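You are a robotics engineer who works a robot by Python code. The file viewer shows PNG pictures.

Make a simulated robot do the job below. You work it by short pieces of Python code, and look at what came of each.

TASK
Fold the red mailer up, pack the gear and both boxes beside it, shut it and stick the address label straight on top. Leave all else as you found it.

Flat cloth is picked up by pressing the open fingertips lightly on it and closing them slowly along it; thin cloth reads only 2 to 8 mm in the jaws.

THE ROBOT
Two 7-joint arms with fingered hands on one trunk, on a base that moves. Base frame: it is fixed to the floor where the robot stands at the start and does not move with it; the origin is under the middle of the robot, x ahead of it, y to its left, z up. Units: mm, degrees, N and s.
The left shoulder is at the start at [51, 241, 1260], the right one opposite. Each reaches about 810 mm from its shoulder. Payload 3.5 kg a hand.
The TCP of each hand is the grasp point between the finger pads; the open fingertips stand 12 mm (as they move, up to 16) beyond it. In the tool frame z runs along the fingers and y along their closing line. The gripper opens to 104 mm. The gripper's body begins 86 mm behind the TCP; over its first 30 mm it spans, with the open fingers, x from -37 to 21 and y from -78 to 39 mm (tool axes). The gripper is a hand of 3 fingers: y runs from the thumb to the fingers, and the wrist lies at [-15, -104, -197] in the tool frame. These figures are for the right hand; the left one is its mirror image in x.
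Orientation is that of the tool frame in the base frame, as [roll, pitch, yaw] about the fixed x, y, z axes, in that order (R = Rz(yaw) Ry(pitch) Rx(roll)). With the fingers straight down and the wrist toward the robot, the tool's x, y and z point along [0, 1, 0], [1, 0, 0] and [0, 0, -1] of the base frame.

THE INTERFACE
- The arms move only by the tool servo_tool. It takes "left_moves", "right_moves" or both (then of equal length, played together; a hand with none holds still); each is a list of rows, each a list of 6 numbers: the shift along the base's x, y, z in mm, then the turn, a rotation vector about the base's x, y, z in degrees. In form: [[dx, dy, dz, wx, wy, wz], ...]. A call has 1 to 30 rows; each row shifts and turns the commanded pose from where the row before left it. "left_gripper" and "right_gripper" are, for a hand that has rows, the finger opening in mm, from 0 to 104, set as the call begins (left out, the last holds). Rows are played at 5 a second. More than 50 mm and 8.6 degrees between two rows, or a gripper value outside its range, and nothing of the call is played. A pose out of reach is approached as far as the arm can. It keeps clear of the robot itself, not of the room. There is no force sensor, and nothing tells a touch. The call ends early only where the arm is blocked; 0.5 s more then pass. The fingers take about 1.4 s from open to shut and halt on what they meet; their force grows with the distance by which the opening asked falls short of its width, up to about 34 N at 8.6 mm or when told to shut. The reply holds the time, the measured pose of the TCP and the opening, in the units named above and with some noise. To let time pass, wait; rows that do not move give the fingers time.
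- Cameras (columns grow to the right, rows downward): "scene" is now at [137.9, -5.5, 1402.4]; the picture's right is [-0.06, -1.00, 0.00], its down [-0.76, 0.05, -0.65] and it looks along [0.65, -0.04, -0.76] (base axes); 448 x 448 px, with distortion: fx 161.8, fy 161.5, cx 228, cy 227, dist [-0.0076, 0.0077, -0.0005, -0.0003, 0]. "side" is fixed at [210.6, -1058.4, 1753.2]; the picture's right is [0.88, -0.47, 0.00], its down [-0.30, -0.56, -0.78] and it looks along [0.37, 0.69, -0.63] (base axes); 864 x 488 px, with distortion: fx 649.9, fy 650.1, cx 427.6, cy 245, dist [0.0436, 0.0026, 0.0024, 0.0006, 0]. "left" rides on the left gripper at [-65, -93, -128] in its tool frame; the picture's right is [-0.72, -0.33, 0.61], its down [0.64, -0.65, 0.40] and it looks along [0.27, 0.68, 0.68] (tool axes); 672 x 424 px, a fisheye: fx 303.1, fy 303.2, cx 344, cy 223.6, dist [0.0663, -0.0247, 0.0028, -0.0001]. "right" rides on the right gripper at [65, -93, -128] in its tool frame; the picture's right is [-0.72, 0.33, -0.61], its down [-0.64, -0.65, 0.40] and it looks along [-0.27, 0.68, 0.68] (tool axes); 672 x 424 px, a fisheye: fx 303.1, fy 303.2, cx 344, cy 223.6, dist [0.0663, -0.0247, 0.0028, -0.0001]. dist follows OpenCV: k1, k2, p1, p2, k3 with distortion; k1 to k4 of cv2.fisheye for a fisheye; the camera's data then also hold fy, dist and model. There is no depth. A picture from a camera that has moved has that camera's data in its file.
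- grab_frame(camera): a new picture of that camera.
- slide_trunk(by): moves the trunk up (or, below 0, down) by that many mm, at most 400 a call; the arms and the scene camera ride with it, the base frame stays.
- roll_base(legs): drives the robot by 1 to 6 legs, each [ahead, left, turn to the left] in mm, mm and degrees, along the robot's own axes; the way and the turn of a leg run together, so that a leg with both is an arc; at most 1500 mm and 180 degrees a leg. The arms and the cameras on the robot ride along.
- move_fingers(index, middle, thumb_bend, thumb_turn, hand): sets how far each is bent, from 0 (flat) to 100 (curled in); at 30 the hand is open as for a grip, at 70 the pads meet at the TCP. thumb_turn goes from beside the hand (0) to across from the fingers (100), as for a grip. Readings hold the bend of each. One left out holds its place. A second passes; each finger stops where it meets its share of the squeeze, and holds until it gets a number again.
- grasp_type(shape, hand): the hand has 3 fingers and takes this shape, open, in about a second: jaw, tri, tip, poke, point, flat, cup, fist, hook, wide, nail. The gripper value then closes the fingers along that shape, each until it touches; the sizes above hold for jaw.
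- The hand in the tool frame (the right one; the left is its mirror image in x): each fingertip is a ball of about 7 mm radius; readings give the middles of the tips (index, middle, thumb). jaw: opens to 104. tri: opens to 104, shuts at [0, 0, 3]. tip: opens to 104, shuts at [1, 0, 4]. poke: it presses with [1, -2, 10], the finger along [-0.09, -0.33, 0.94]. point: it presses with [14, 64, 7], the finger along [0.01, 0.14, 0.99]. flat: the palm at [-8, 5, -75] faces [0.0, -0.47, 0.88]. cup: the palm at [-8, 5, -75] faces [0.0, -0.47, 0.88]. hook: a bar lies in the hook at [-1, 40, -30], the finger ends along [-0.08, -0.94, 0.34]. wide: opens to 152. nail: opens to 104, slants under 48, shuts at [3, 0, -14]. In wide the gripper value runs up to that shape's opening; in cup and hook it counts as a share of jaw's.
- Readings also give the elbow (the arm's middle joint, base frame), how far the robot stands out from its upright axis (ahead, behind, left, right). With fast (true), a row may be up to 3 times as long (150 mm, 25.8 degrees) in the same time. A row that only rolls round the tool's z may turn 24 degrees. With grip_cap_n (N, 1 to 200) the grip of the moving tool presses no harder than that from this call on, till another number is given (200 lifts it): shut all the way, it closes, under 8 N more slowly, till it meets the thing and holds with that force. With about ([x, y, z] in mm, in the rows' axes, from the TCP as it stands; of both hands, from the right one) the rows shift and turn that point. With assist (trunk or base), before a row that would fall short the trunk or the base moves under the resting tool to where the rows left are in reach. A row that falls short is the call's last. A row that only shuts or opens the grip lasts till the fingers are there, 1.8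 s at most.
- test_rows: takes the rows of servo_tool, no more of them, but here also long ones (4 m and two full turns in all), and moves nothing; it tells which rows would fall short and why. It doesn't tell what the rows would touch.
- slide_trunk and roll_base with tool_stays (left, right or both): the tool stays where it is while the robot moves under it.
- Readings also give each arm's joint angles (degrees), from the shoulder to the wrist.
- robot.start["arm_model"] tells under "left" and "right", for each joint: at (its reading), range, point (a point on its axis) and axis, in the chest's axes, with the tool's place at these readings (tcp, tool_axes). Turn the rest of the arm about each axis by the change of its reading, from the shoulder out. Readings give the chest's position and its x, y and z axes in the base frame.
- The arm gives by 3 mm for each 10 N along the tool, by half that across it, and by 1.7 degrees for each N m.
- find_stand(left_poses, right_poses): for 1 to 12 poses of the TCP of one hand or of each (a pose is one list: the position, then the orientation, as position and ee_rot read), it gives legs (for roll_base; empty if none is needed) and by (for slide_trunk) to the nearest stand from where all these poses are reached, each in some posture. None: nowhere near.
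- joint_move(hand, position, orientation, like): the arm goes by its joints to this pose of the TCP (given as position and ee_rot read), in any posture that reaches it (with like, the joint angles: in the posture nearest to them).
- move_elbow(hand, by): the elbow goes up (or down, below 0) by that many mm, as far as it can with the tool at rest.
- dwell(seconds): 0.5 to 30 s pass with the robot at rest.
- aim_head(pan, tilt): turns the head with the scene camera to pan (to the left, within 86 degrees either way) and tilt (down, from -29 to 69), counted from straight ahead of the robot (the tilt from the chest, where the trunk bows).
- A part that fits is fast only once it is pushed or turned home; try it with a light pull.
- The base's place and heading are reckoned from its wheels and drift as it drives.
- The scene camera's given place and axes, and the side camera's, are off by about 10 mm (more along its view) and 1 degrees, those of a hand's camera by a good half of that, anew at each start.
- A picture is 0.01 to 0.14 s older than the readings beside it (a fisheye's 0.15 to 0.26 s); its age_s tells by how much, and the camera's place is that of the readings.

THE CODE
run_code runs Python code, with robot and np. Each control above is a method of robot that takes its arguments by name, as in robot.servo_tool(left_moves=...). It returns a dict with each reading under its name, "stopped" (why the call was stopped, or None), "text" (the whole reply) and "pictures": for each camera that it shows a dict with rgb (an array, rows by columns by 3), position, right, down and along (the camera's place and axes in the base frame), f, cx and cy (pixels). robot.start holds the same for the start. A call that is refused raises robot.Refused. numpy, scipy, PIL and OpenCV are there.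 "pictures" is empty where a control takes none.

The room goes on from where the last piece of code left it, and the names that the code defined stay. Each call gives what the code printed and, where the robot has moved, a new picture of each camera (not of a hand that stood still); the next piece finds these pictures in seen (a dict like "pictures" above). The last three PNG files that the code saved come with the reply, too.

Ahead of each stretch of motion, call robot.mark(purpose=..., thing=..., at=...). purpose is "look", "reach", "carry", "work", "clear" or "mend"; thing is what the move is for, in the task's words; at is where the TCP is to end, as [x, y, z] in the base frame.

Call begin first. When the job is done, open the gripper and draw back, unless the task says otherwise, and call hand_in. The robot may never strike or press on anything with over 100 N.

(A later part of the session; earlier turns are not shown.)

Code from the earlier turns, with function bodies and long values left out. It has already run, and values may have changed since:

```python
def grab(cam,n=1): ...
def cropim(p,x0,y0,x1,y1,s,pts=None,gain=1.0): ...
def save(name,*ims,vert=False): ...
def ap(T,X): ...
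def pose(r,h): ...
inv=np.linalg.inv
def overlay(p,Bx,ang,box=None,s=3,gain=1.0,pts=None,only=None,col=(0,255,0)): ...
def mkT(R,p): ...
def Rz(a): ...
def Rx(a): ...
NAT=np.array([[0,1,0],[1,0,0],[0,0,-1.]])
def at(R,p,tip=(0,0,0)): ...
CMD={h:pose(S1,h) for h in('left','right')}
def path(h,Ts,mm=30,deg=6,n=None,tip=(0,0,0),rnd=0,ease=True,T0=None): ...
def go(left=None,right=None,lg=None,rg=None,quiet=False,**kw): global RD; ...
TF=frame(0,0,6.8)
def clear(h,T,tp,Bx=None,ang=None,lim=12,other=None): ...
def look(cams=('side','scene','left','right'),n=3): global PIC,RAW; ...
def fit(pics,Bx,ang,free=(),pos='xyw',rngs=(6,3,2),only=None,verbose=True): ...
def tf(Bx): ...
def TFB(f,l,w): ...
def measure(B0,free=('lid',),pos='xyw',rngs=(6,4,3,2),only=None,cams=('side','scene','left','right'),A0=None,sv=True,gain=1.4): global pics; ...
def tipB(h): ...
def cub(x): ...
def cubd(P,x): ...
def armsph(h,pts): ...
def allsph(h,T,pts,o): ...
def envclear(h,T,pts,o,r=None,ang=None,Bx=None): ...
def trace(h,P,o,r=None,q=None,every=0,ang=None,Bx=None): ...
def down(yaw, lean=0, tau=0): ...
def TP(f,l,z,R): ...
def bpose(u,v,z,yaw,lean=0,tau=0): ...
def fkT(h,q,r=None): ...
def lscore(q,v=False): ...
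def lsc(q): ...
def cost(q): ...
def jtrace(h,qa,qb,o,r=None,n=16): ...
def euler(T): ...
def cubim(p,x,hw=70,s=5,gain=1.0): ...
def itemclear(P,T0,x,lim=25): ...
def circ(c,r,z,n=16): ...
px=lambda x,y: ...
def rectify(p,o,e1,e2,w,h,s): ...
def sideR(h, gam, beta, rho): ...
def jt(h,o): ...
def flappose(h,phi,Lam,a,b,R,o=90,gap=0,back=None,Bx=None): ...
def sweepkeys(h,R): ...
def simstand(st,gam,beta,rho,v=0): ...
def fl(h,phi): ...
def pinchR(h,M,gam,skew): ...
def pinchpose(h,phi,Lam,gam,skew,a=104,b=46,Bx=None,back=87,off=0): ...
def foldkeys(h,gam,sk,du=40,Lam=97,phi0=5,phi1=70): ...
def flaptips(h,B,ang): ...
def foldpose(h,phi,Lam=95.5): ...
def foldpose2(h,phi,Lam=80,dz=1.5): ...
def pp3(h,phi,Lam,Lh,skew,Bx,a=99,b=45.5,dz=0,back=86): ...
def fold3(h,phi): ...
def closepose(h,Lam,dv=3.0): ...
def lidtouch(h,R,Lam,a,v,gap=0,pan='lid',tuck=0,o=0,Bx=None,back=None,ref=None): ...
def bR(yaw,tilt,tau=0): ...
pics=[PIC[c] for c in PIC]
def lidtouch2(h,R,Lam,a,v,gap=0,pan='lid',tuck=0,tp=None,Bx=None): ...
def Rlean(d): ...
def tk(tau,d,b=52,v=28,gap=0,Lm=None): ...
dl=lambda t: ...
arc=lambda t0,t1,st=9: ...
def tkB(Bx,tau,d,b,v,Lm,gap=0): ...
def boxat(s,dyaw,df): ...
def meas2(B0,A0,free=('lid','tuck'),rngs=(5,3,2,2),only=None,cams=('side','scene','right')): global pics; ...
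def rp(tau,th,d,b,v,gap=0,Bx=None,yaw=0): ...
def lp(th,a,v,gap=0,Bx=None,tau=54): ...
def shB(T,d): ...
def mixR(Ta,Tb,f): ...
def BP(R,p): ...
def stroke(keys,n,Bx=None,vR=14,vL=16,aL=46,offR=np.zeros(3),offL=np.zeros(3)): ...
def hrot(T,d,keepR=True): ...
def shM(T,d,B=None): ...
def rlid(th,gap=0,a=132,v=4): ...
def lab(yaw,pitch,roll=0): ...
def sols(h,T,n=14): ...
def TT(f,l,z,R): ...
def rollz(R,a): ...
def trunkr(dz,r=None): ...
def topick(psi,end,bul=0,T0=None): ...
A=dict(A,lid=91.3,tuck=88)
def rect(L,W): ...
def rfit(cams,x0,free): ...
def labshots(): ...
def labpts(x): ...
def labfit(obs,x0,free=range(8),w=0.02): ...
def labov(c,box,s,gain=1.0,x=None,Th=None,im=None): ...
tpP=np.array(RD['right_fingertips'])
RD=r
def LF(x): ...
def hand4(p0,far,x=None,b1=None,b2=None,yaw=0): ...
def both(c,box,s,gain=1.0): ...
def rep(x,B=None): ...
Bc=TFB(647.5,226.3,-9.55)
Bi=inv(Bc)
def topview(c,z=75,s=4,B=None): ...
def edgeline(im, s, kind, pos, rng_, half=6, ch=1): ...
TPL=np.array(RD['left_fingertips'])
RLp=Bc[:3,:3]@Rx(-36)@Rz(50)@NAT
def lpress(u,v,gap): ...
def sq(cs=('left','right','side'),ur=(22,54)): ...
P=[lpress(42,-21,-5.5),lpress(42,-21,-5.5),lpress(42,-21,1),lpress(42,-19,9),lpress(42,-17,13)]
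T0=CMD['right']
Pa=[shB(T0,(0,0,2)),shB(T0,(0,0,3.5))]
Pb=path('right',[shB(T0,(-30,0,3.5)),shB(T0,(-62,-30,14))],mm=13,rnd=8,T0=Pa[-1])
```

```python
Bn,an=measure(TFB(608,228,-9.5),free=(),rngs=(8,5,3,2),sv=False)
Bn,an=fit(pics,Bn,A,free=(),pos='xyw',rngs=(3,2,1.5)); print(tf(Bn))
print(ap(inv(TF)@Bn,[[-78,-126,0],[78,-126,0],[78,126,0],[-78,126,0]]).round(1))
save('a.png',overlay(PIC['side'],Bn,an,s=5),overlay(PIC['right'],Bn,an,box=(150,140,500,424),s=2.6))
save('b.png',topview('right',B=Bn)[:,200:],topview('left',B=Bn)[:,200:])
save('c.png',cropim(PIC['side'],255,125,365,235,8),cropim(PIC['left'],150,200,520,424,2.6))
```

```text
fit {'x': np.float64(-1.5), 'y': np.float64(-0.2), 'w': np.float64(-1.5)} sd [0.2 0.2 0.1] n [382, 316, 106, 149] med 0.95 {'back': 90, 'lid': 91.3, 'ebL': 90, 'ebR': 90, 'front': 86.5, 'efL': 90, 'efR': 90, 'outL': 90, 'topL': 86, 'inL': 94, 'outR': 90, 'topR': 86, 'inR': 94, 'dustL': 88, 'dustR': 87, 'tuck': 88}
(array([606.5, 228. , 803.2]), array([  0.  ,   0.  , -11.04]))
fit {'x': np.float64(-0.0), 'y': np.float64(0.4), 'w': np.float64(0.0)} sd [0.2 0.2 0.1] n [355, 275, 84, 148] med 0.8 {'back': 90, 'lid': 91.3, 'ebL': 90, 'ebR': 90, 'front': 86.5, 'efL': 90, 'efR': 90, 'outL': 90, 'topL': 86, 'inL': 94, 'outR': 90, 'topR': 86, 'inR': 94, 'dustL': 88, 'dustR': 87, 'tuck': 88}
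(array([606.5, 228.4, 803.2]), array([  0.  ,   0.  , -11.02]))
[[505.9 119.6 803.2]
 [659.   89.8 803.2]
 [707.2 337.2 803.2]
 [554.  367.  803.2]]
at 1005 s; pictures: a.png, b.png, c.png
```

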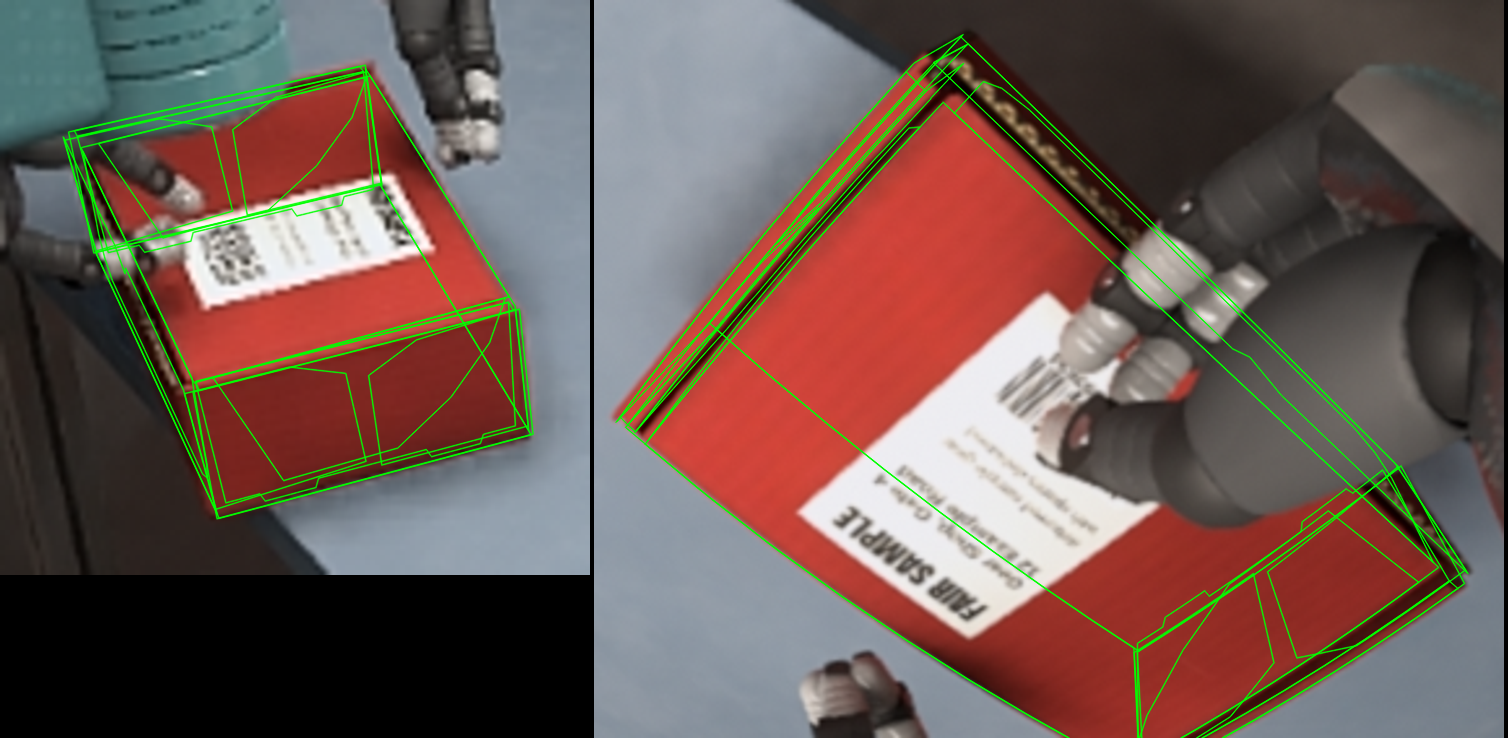

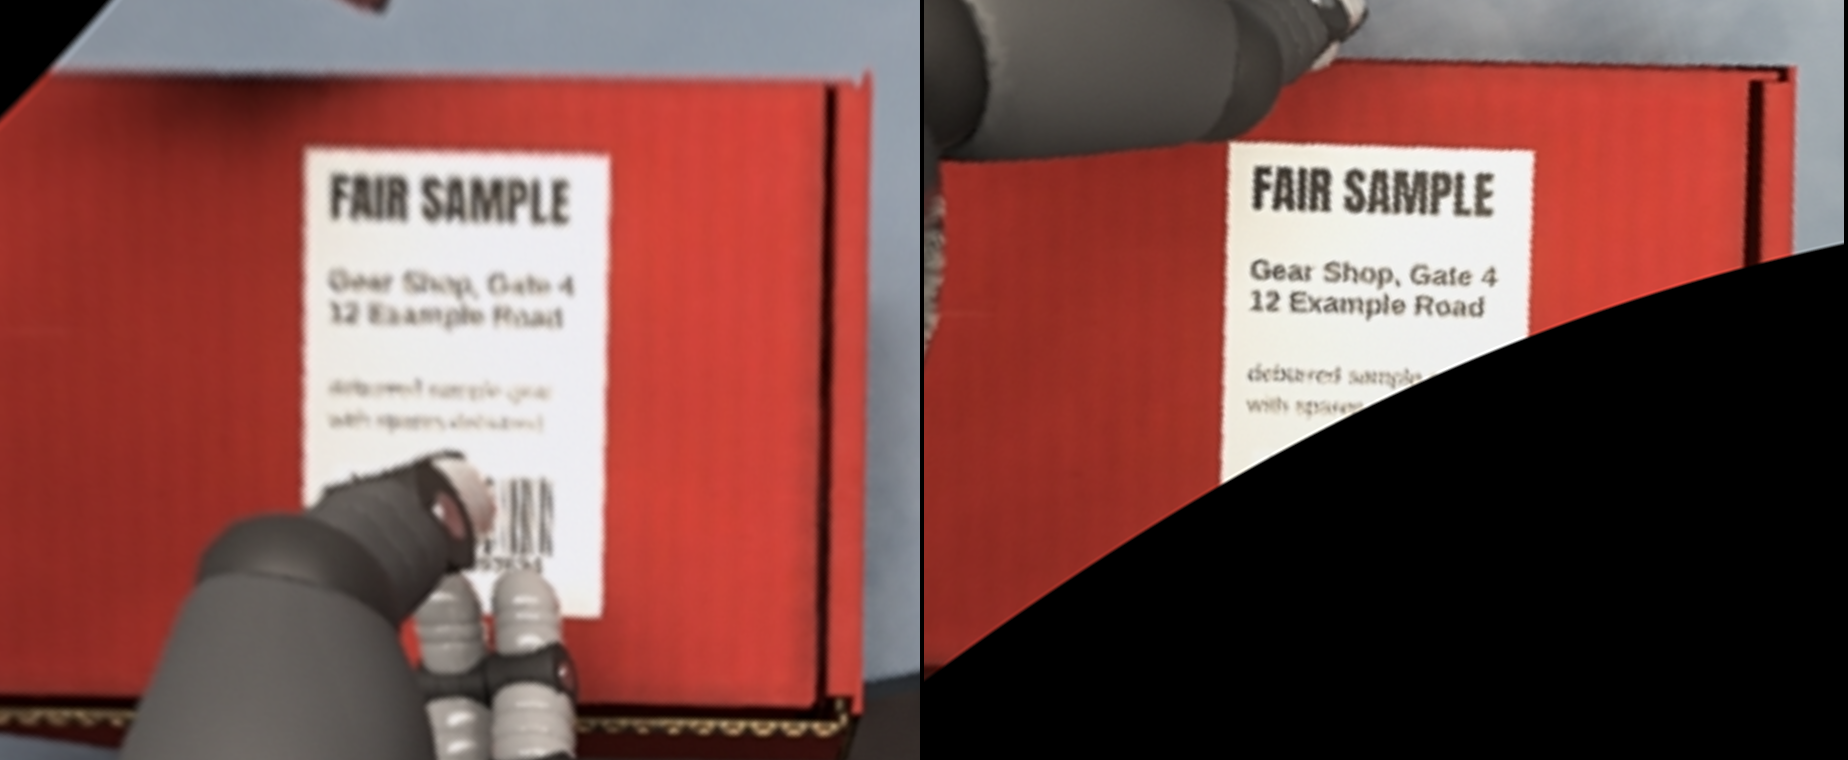

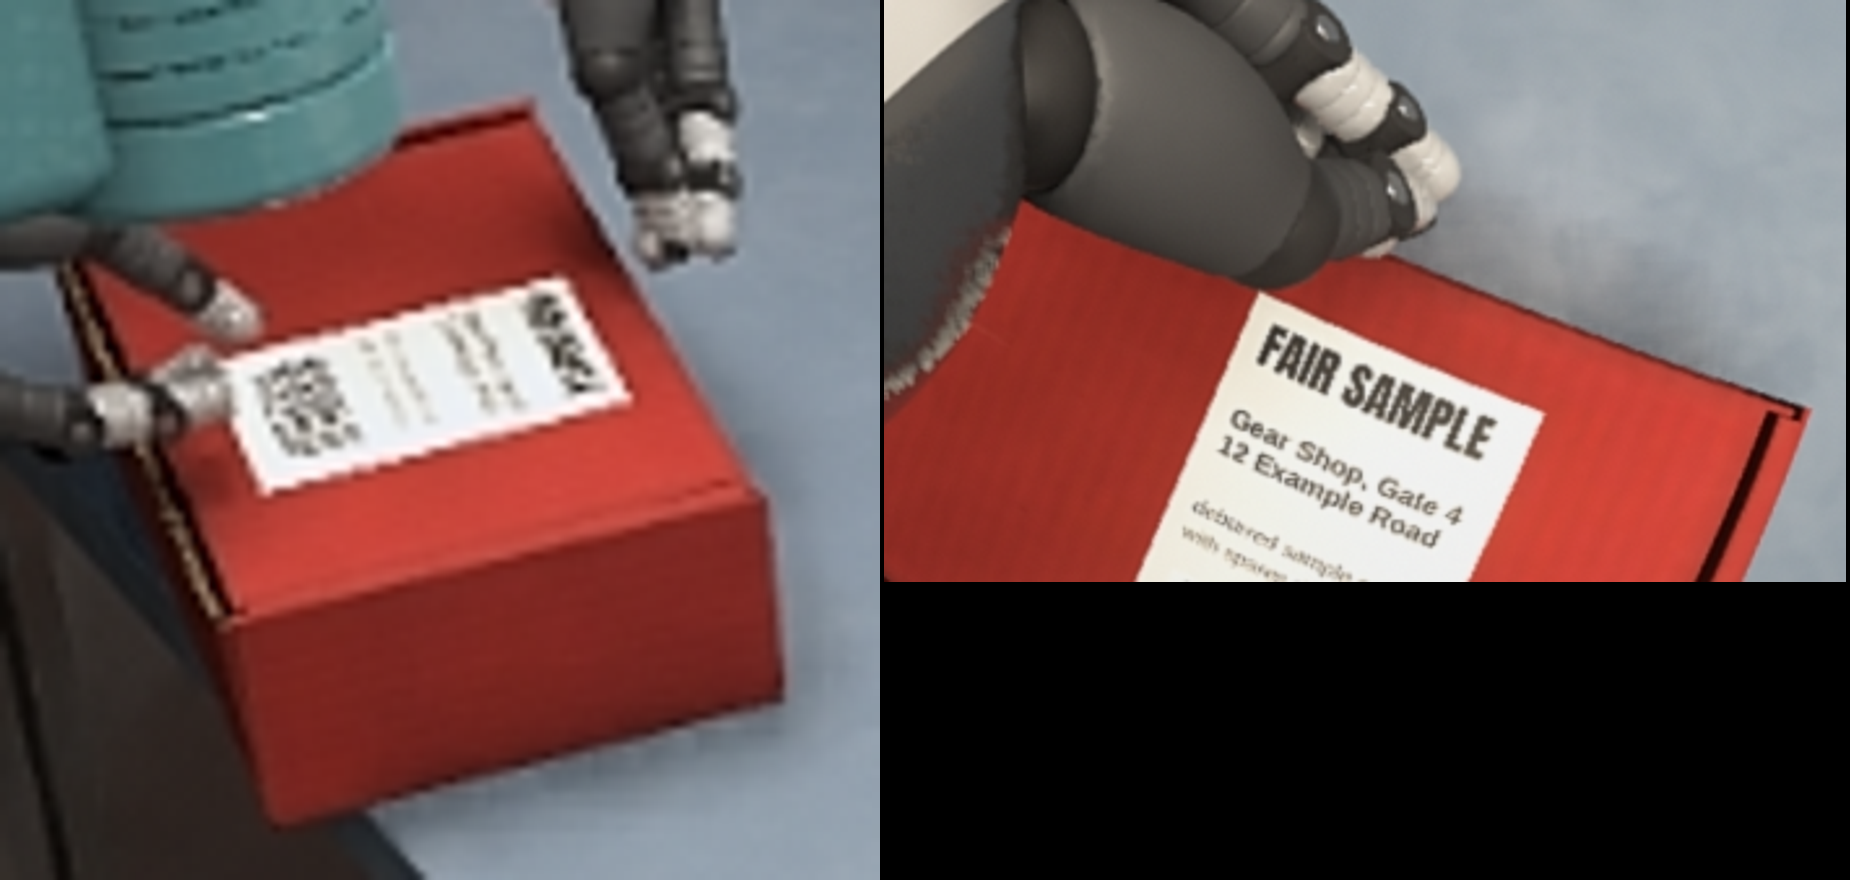

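```python
Bc=Bn; Bi=inv(Bc); tpP=np.array(RD['right_fingertips']); T0=CMD['right']; print(ap(Bi,T0[:3,3]).round(),tipB('left'))
Rq=Bc[:3,:3]@lab(2,22)
def front(gap,adv=0,v=-20,z=46):
    T=BP(Rq,(-100,v,z)); d=clear('right',T,tpP,Bc,A,lim=99)['front']; return shB(T,(d[0]-gap+adv,0,0)),d
print(front(0)[1],ap(Bi,front(0)[0][:3,3]).round(1))
Pa=path('right',[BP(mixR(T0,front(0)[0],.4),(-108,-38,104)),front(16,z=58)[0],front(5)[0]],mm=20,rnd=14)
Pb=path('right',[front(0,adv=56)[0]],mm=11,T0=Pa[-1])
print([clear('right',T,tpP,Bc,A,lim=8) for T in Pa],clear('right',Pb[-1],tpP,None,None,lim=40,other=(CMD['left'],TPL))); trace('right',Pa+Pb,6)
robot.mark(purpose='mend',thing='red mailer',at=[float(x) for x in Pb[-1][:3,3]])
r=go(right=Pa+Pb)
Bn,an=measure(shB(Bc,(56,0,0))@mkT(Rz(4),np.zeros(3)),free=(),rngs=(10,6,4,3,2),sv=False)
print(ap(inv(TF)@Bn,[[-78,-126,0],[78,-126,0],[78,126,0],[-78,126,0]]).round(1))
save('a.png',overlay(PIC['side'],Bn,an,s=5),overlay(PIC['left'],Bn,an,box=(100,180,560,424),s=2.2))
```

```text
[-66. -46. 112.] [[ 98.9 -16.9  97.7]
 [ 82.8  -7.7  94.4]
 [ 90.8 -12.7  98.3]]
(2, 'thumb3') [-98. -20.  46.]
[{}, {}, {}, {}, {}, {}, {'front': (5, 'thumb3')}] {'table': (18, 'middle2')}
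right 14 ikerr 0.0 margin [ 71.  26.  33.  23.  99.  21. 109.] |q6|min 83.0 maxstep 4.0 q [  93.    7. -114.  107.   49.  -83.  -59.] {'table': (19, 'middle2', 13), 'box': (-10, 'thumb2', 'front', 9)}
t 1008.6 stopped None base [50.0, 248.1, 8.1] chest [103.2, 256.8, 1171.7]
  right [532.6, 280.7, 849.9] [-111.9, 0.3, -91.9] open 7.7 jaw bend [67.0, 67.0, 67.0, 100.0] q [93.1, 7.7, -113.4, 107.0, 48.0, -83.1, -59.5] elb [457.9, 48.2, 1129.7]
  err left [1.3 0.5 0.9] [ 0.1  0.  -0.4]
  err right [ 0.7 -1.1  0.7] [ 0.3 -0.1  0.3]
fit {'x': np.float64(3.1), 'y': np.float64(3.3), 'w': np.float64(-2.4)} sd [0.2 0.1 0.1] n [362, 329, 78, 153] med 0.95 {'back': 90, 'lid': 91.3, 'ebL': 90, 'ebR': 90, 'front': 86.5, 'efL': 90, 'efR': 90, 'outL': 90, 'topL': 86, 'inL': 94, 'outR': 90, 'topR': 86, 'inR': 94, 'dustL': 88, 'dustR': 87, 'tuck': 88}
(array([664.9, 220.6, 803.2]), array([ 0. ,  0. , -9.4]))
[[567.4 109.  803.2]
 [721.3  83.5 803.2]
 [762.5 332.2 803.2]
 [608.6 357.6 803.2]]
at 1017 s; pictures: scene, right, side, a.png
```

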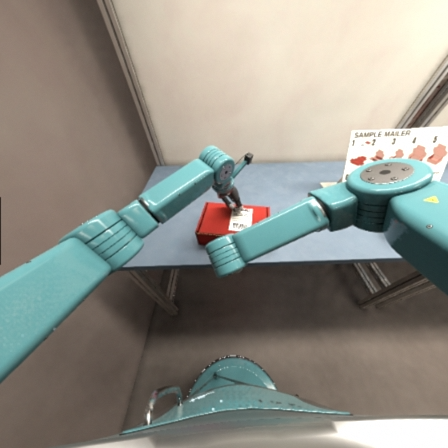

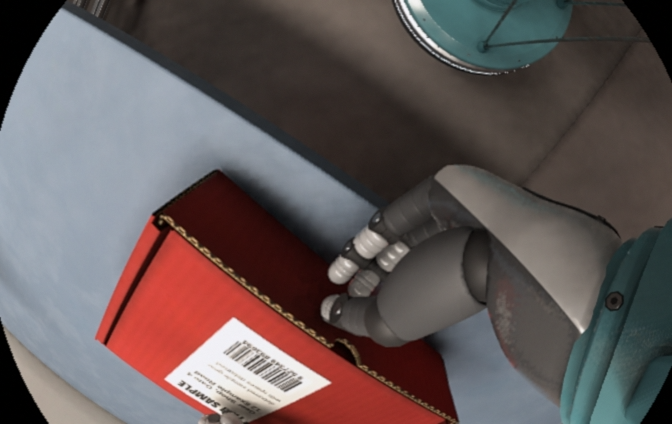

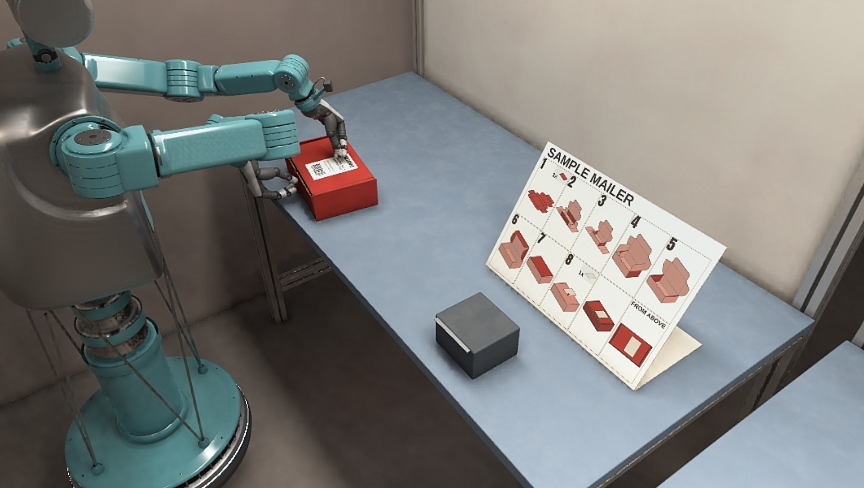

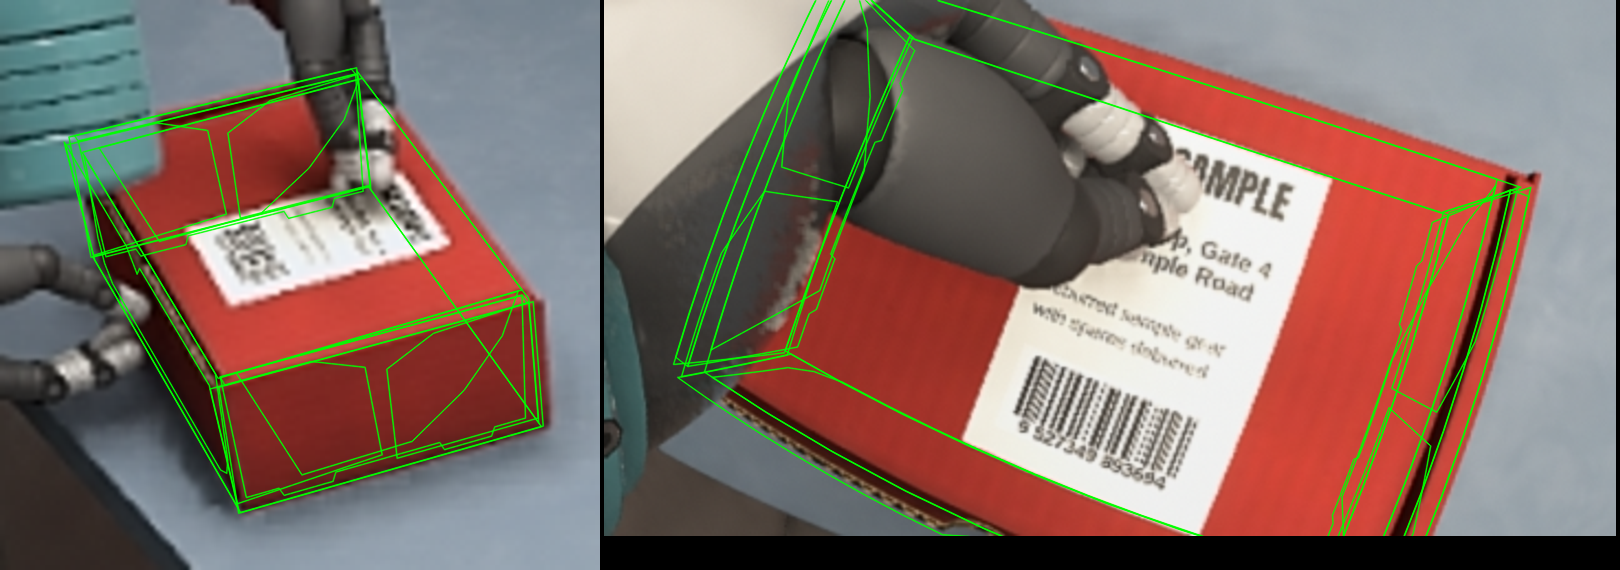

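```python
for cs in (('side',),('right',),('left',),('scene',)):
    B_,_=fit([PIC[c] for c in cs],TFB(668,219,-9),A,free=(),pos='xyw',rngs=(5,3,2,1.5),verbose=False,only=('lid','topL','topR','back','front','outR','outL')); print(cs,tf(B_))
Bn,_=fit([PIC[c] for c in ('side','right')],TFB(668,219,-9),A,free=(),pos='xyw',rngs=(4,3,2,1.5),only=('lid','topL','topR','back','front','outR','outL')); print(tf(Bn))
save('a.png',overlay(PIC['side'],Bn,an,s=5),overlay(PIC['left'],Bn,an,box=(100,180,560,424),s=2.2))
save('b.png',topview('right',B=Bn)[:,200:],topview('left',B=Bn)[:,200:])
```

```text
('side',) (array([668.5, 219.1, 803.2]), array([ 0.  ,  0.  , -9.71]))
('right',) (array([664.9, 220.6, 803.2]), array([ 0.  ,  0.  , -9.45]))
('left',) (array([669.3, 217.7, 803.2]), array([ 0.  ,  0.  , -9.77]))
('scene',) (array([664.3, 217.2, 803.2]), array([ 0.  ,  0.  , -9.61]))
fit {'x': np.float64(0.8), 'y': np.float64(1.1), 'w': np.float64(-0.5)} sd [0.3 0.1 0.1] n [168, 73] med 0.24 {'back': 90, 'lid': 91.3, 'ebL': 90, 'ebR': 90, 'front': 86.5, 'efL': 90, 'efR': 90, 'outL': 90, 'topL': 86, 'inL': 94, 'outR': 90, 'topR': 86, 'inR': 94, 'dustL': 88, 'dustR': 87, 'tuck': 88}
(array([669. , 220. , 803.2]), array([ 0.  ,  0.  , -9.48]))
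at 1017 s; pictures: a.png, b.png
```

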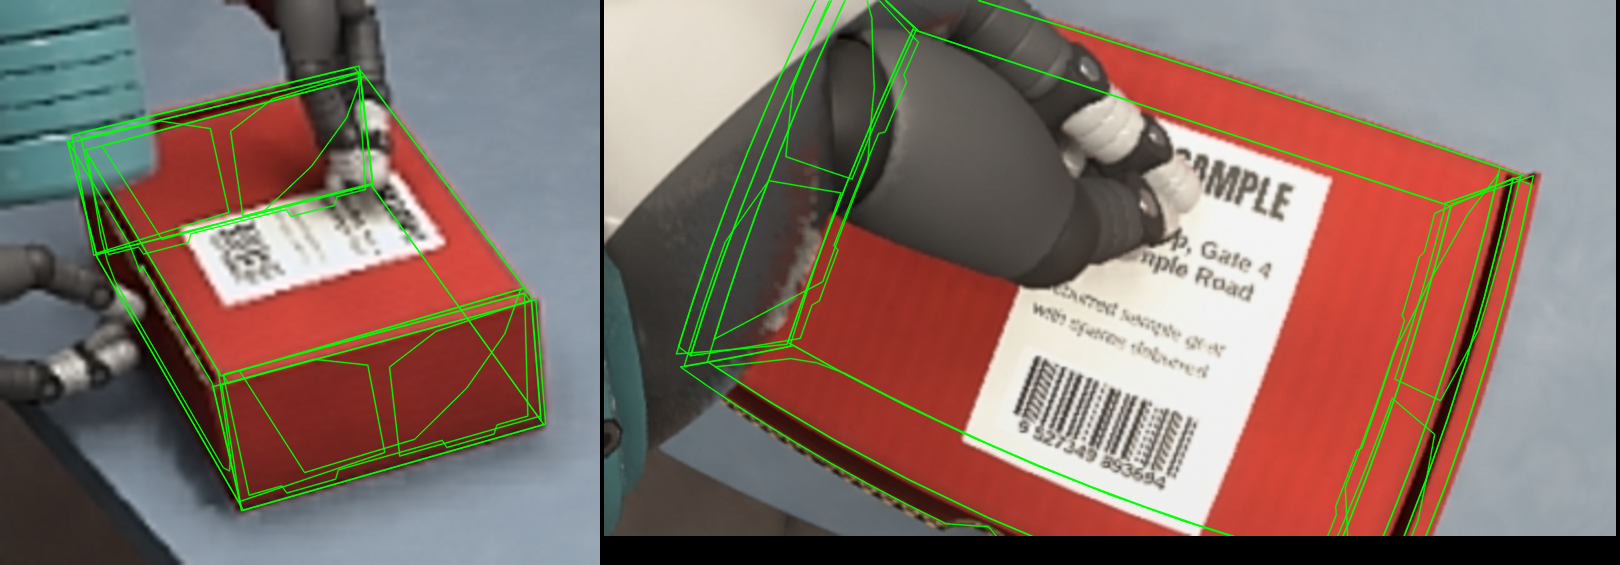

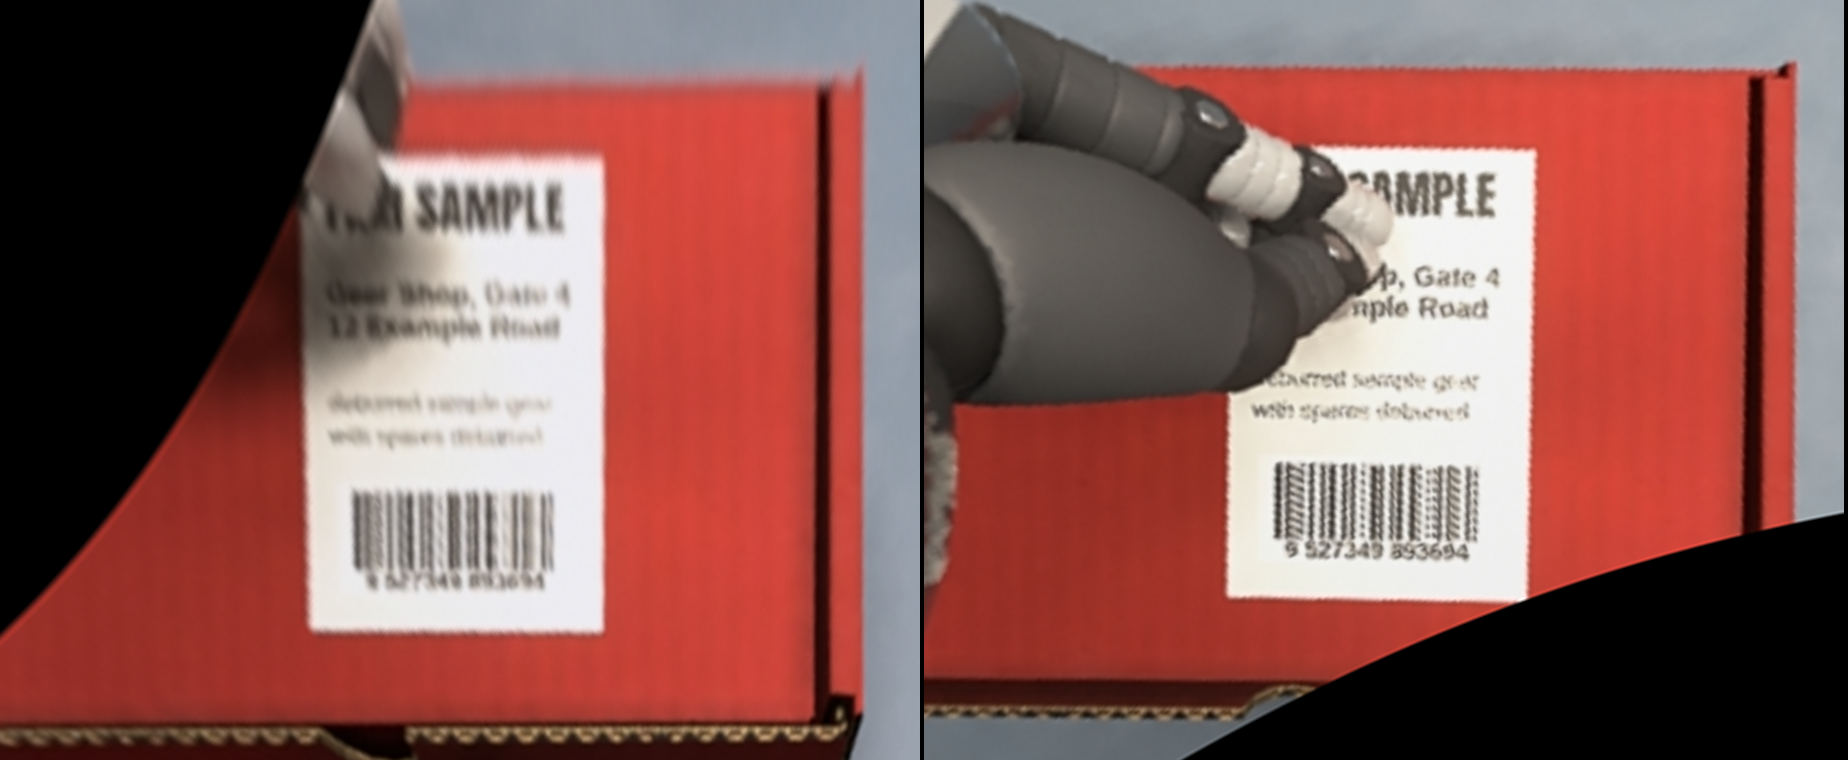

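```python
Bc=TFB(668.8,219,-9.6); Bi=inv(Bc); T0=CMD['right']
PRr=path('right',[shB(T0,(-22,-8,6)),TT(545,120,905,lab(-8,22)),TT(550,20,945,lab(-5,22))],mm=24,rnd=18)
def hop(ua,ub,v=-21): return [lpress(ua*.5+ub*.5,v,11),lpress(ub,v,6),lpress(ub,v,0),lpress(ub,v,-4),lpress(ub,v,-6.5),lpress(ub,v,-6.5),lpress(ub,v,-6.5),lpress(ub,v,0),lpress(ub-3,v,8)]
print(tipB('left'))
PLl=hop(20,-3)+hop(-6,-42)
n=len(PLl); PRr=PRr+[PRr[-1]]*(n-len(PRr))
trace('right',PRr,8); trace('left',PLl,0); print([clear('left',a,TPL,None,None,lim=300,other=(b,tpP))['hand'][0] for a,b in zip(PLl,PRr)],[clear('right',b,tpP,Bc,A,lim=15) for b in PRr[:6]])
robot.mark(purpose='work',thing='address label',at=[float(x) for x in lpress(-42,-21,-4)[:3,3]])
r=go(left=PLl[:7],right=PRr[:7]); print(tipB('left')); g1=grab('left',1)
r=go(left=PLl[7:16],right=PRr[7:16]); print(tipB('left'))
look(n=2)
save('a.png',cropim(g1,230,170,520,424,3),cropim(PIC['left'],230,170,520,424,3))
save('b.png',cropim(PIC['side'],275,110,390,225,7),cropim(PIC['scene'],185,180,285,260,8))
```

```text
[[ 35.3 -20.6  97.8]
 [ 19.6 -11.   94.5]
 [ 27.4 -16.1  98.4]]
right 18 ikerr 0.0 margin [ 58.  31.  29.   5. 114.  29.  93.] |q6|min 76.0 maxstep 6.0 q [ 112.   52. -118.  139.   50.  -76.  -79.] {'table': (24, 'middle2', 0), 'box': (20, 'thumb3', 'front', 0)}
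left 18 ikerr 0.0 margin [ 96.  24.  84.  60. 120.  26.  63.] |q6|min 82.0 maxstep 7.0 q [ 69.   7. -63.  84.  42. -89. 109.] {'table': (62, 'middle3', 13), 'box': (-9, 'middle2', 'lid', 4)}
[93, 86, 82, 84, 91, 100, 112, 125, 139, 147, 148, 149, 149, 150, 150, 150, 149, 147] [{}, {}, {}, {}, {}, {}]
t 1020.3 stopped None base [50.0, 248.1, 8.1] chest [101.4, 257.3, 1172.8]
  left [641.1, 273.0, 886.5] [-151.2, 22.2, 142.5] open 0.0 jaw bend [70.0, 73.0, 74.0, 100.0] q [71.9, 2.2, -61.9, 68.8, 42.4, -81.9, 101.3] elb [360.4, 523.9, 1044.8]
  right [533.4, 158.4, 918.2] [-111.8, 0.1, -90.7] open 8.0 jaw bend [67.0, 67.0, 66.0, 100.0] q [105.2, 33.3, -115.3, 131.6, 49.3, -82.0, -64.7] elb [442.9, -84.4, 1186.4]
  err left [0.4 0.9 4.7] [ 0.2 -0.2 -0.5]
  err right [ 2.2 -0.3  3.1] [ 0.1 -0.2 -0.3]
[[ 11.6 -27.9  81.1]
 [ -5.6 -20.2  80.1]
 [  3.4 -23.8  82.3]]
t 1022.8 stopped None base [50.0, 248.1, 8.1] chest [103.6, 256.1, 1171.9]
  left [602.1, 276.0, 885.2] [-151.1, 22.6, 142.7] open 0.0 jaw bend [70.0, 73.0, 74.0, 100.0] q [68.5, 7.2, -63.0, 82.9, 41.3, -86.7, 107.8] elb [349.6, 547.2, 1028.8]
  right [544.6, 84.7, 946.4] [-111.8, 0.2, -88.5] open 8.0 jaw bend [67.0, 67.0, 66.0, 100.0] q [113.9, 51.8, -119.4, 138.6, 50.4, -75.4, -78.1] elb [391.3, -168.7, 1207.8]
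  err left [0.3 2.  4.3] [-0.1 -0.4 -0.3]
  err right [ 0.8 -0.3  1.4] [ 0.2 -0.2 -0.3]
[[-27.5 -26.8  79.8]
 [-44.7 -19.2  78.8]
 [-35.7 -22.7  81. ]]
at 1023 s; pictures: scene, right, left, side, a.png, b.png
```

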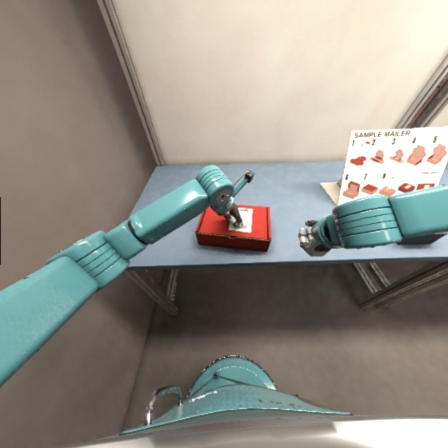

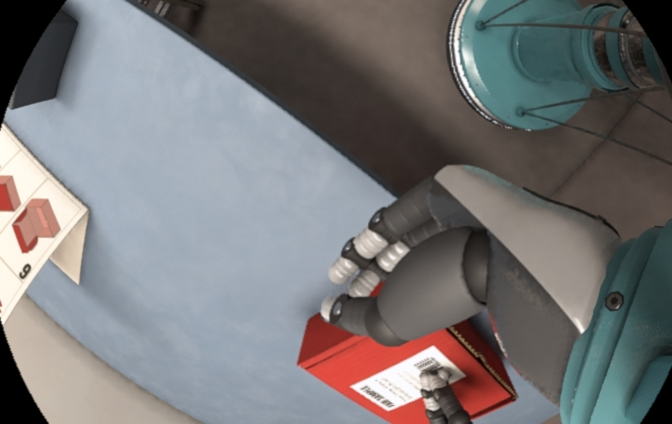

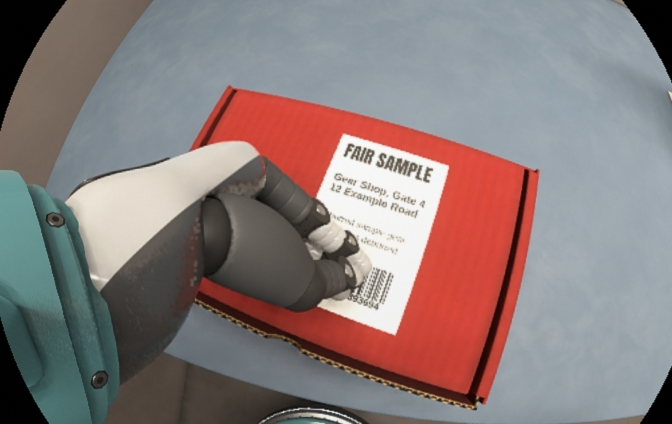

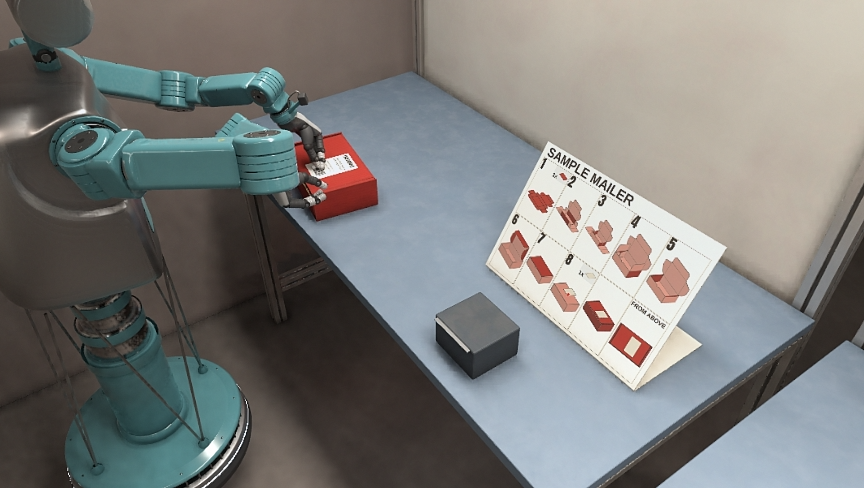

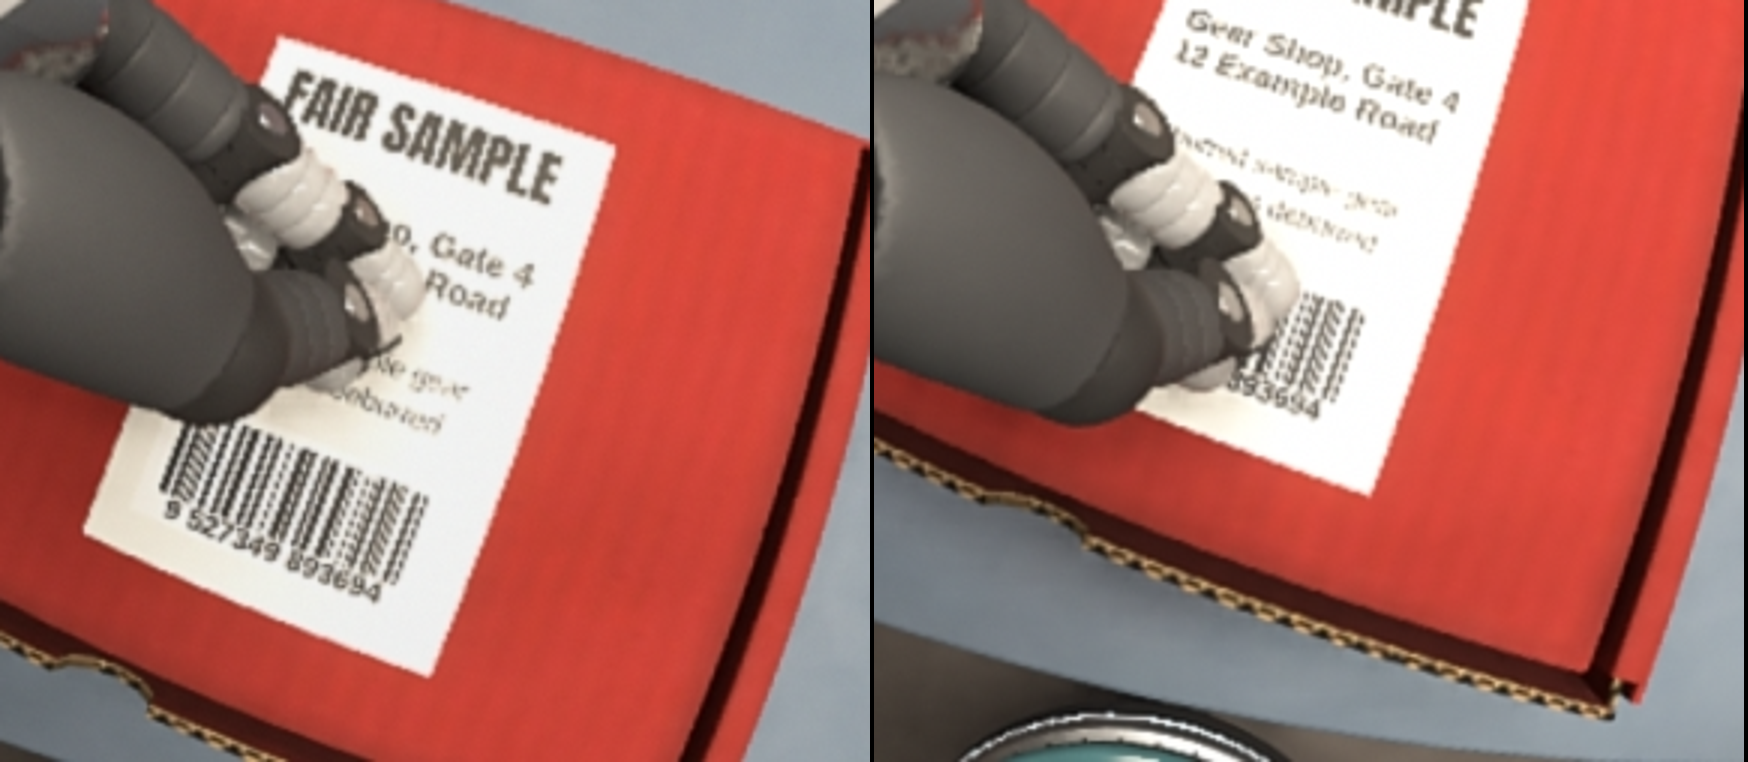

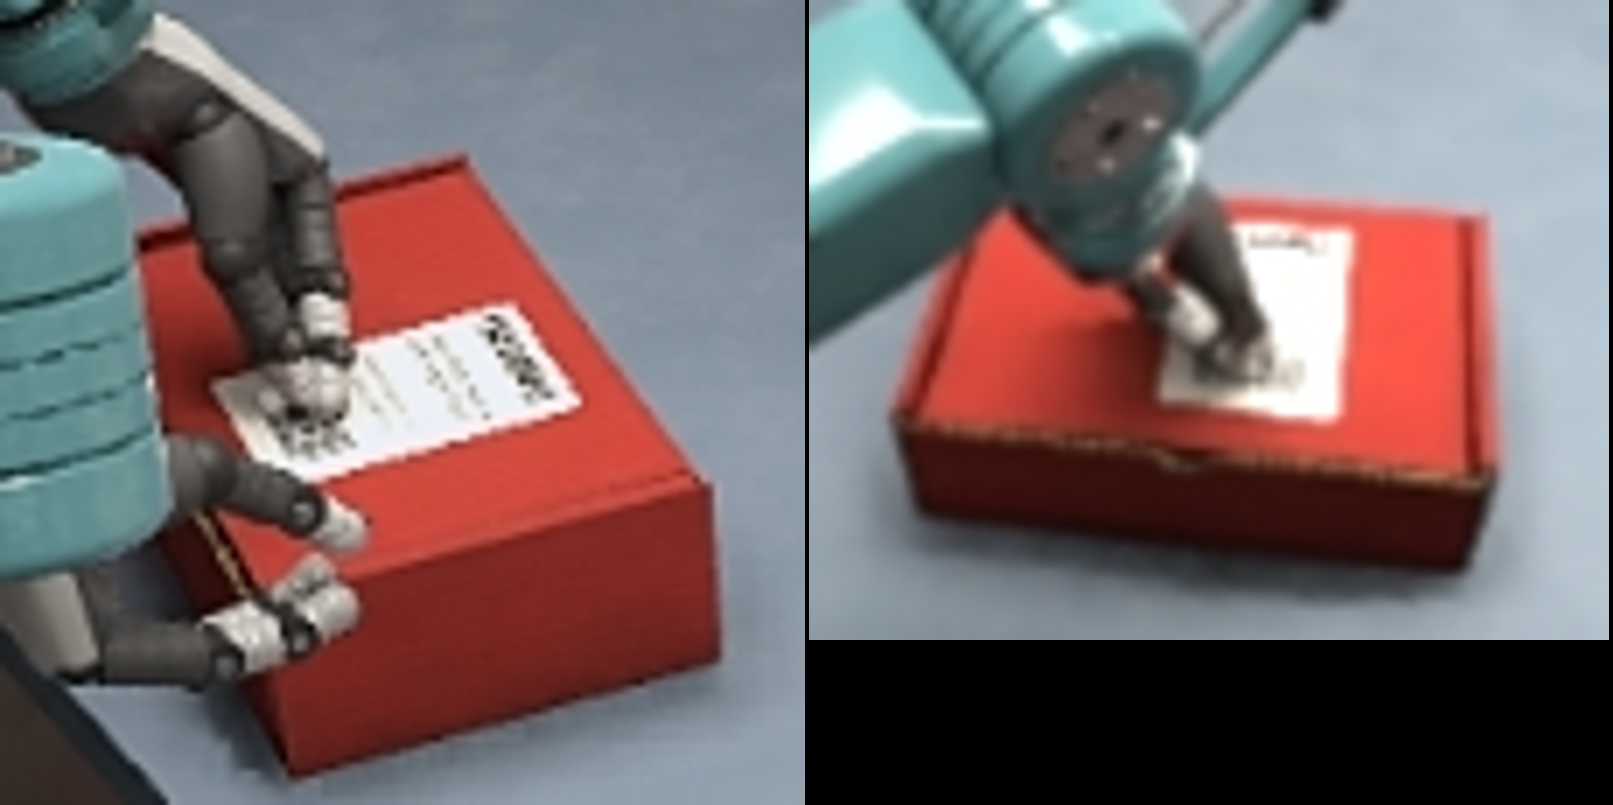

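```python
T0=CMD['left']
Pa=[shB(T0,(0,0,7)),shB(T0,(0,2,22)),shB(T0,(-3,10,45))]
Pb=path('left',[shB(T0,(-25,70,105)),shB(T0,(-60,150,135))],mm=34,rnd=20,T0=Pa[-1])
Pr=path('right',[TT(540,-40,975,lab(-3,22))],n=len(Pb))
trace('left',Pa+Pb,90); trace('right',Pr,90)
robot.mark(purpose='clear',thing='red mailer',at=[float(x) for x in Pb[-1][:3,3]])
r=go(left=Pa,quiet=True)
r=go(left=Pb,right=Pr,lg=90,rg=90,grip_cap_n=200)
Bn,an=measure(Bc,free=(),rngs=(4,3,2),sv=False,only=('lid','topL','topR','back','front','outR','outL'))
Bc=Bn; Bi=inv(Bc)
for c in ('left','side'):
    im=topview(c,z=73.5)
    try: print(c,'back',*edgeline(im,4,'u',78,(-100,60)),'far',*edgeline(im,4,'u',57,(-54,12)),'near',*edgeline(im,4,'u',-57,(-54,12)),'L',*edgeline(im,4,'v',17,(-50,50)),'R',*edgeline(im,4,'v',-60,(-50,50)))
    except Exception as e: print(c,e)
save('a.png',cropim(PIC['side'],275,115,390,230,7,gain=1.15),cropim(PIC['scene'],185,185,285,265,9,gain=1.1))
save('b.png',topview('left',z=73.5),topview('scene',z=73.5,s=2.5))
```

```text
left 10 ikerr 0.0 margin [ 96.  30.  84.  36. 104.  11.  64.] |q6|min 87.0 maxstep 4.0 q [  73.   31.  -46.  108.   60. -104.  104.] {'table': (49, 'middle3', 0), 'box': (-8, 'middle2', 'lid', 0)}
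right 7 ikerr 0.0 margin [ 48.  76.  26.   1. 109.  40.  76.] |q6|min 73.0 maxstep 3.0 q [ 122.   70. -121.  143.   55.  -73.  -96.] {}
t 1025.6 stopped None base [50.0, 248.1, 8.1] chest [103.7, 256.0, 1173.1]
  left [547.7, 429.4, 1017.3] [-151.0, 22.4, 142.9] open 90.4 jaw bend [36.0, 36.0, 35.0, 98.0] q [75.6, 33.2, -50.0, 108.4, 62.6, -101.5, 105.5] elb [314.3, 677.1, 1080.5]
  right [540.3, 24.6, 975.6] [-111.9, 0.4, -86.3] open 91.0 jaw bend [35.0, 35.0, 35.0, 98.0] q [121.5, 70.0, -120.7, 143.0, 55.4, -72.6, -95.7] elb [317.4, -231.8, 1203.5]
  err left [-1.5  2.6  1.4] [-0.  -0.2 -0.1]
  err right [-0.6  0.4  0.6] [ 0.4 -0.1 -0.1]
fit {'x': np.float64(-2.3), 'y': np.float64(-1.1), 'w': np.float64(0.1)} sd [0.2 0.2 0.1] n [224, 254, 107, 122] med 0.36 {'back': 90, 'lid': 91.3, 'ebL': 90, 'ebR': 90, 'front': 86.5, 'efL': 90, 'efR': 90, 'outL': 90, 'topL': 86, 'inL': 94, 'outR': 90, 'topR': 86, 'inR': 94, 'dustL': 88, 'dustR': 87, 'tuck': 88}
(array([666.3, 218.3, 803.2]), array([ 0. ,  0. , -9.5]))
left back 77.9 -0.18 far 58.4 -0.84 near -57.8 -0.85 L 18.1 -1.22 R -59.0 -1.4
side back 80.3 -0.34 far 61.0 -0.87 near -56.6 -4.96 L 15.9 1.6 R -62.2 1.85
at 1026 s; pictures: scene, right, left, side, a.png, b.png
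```

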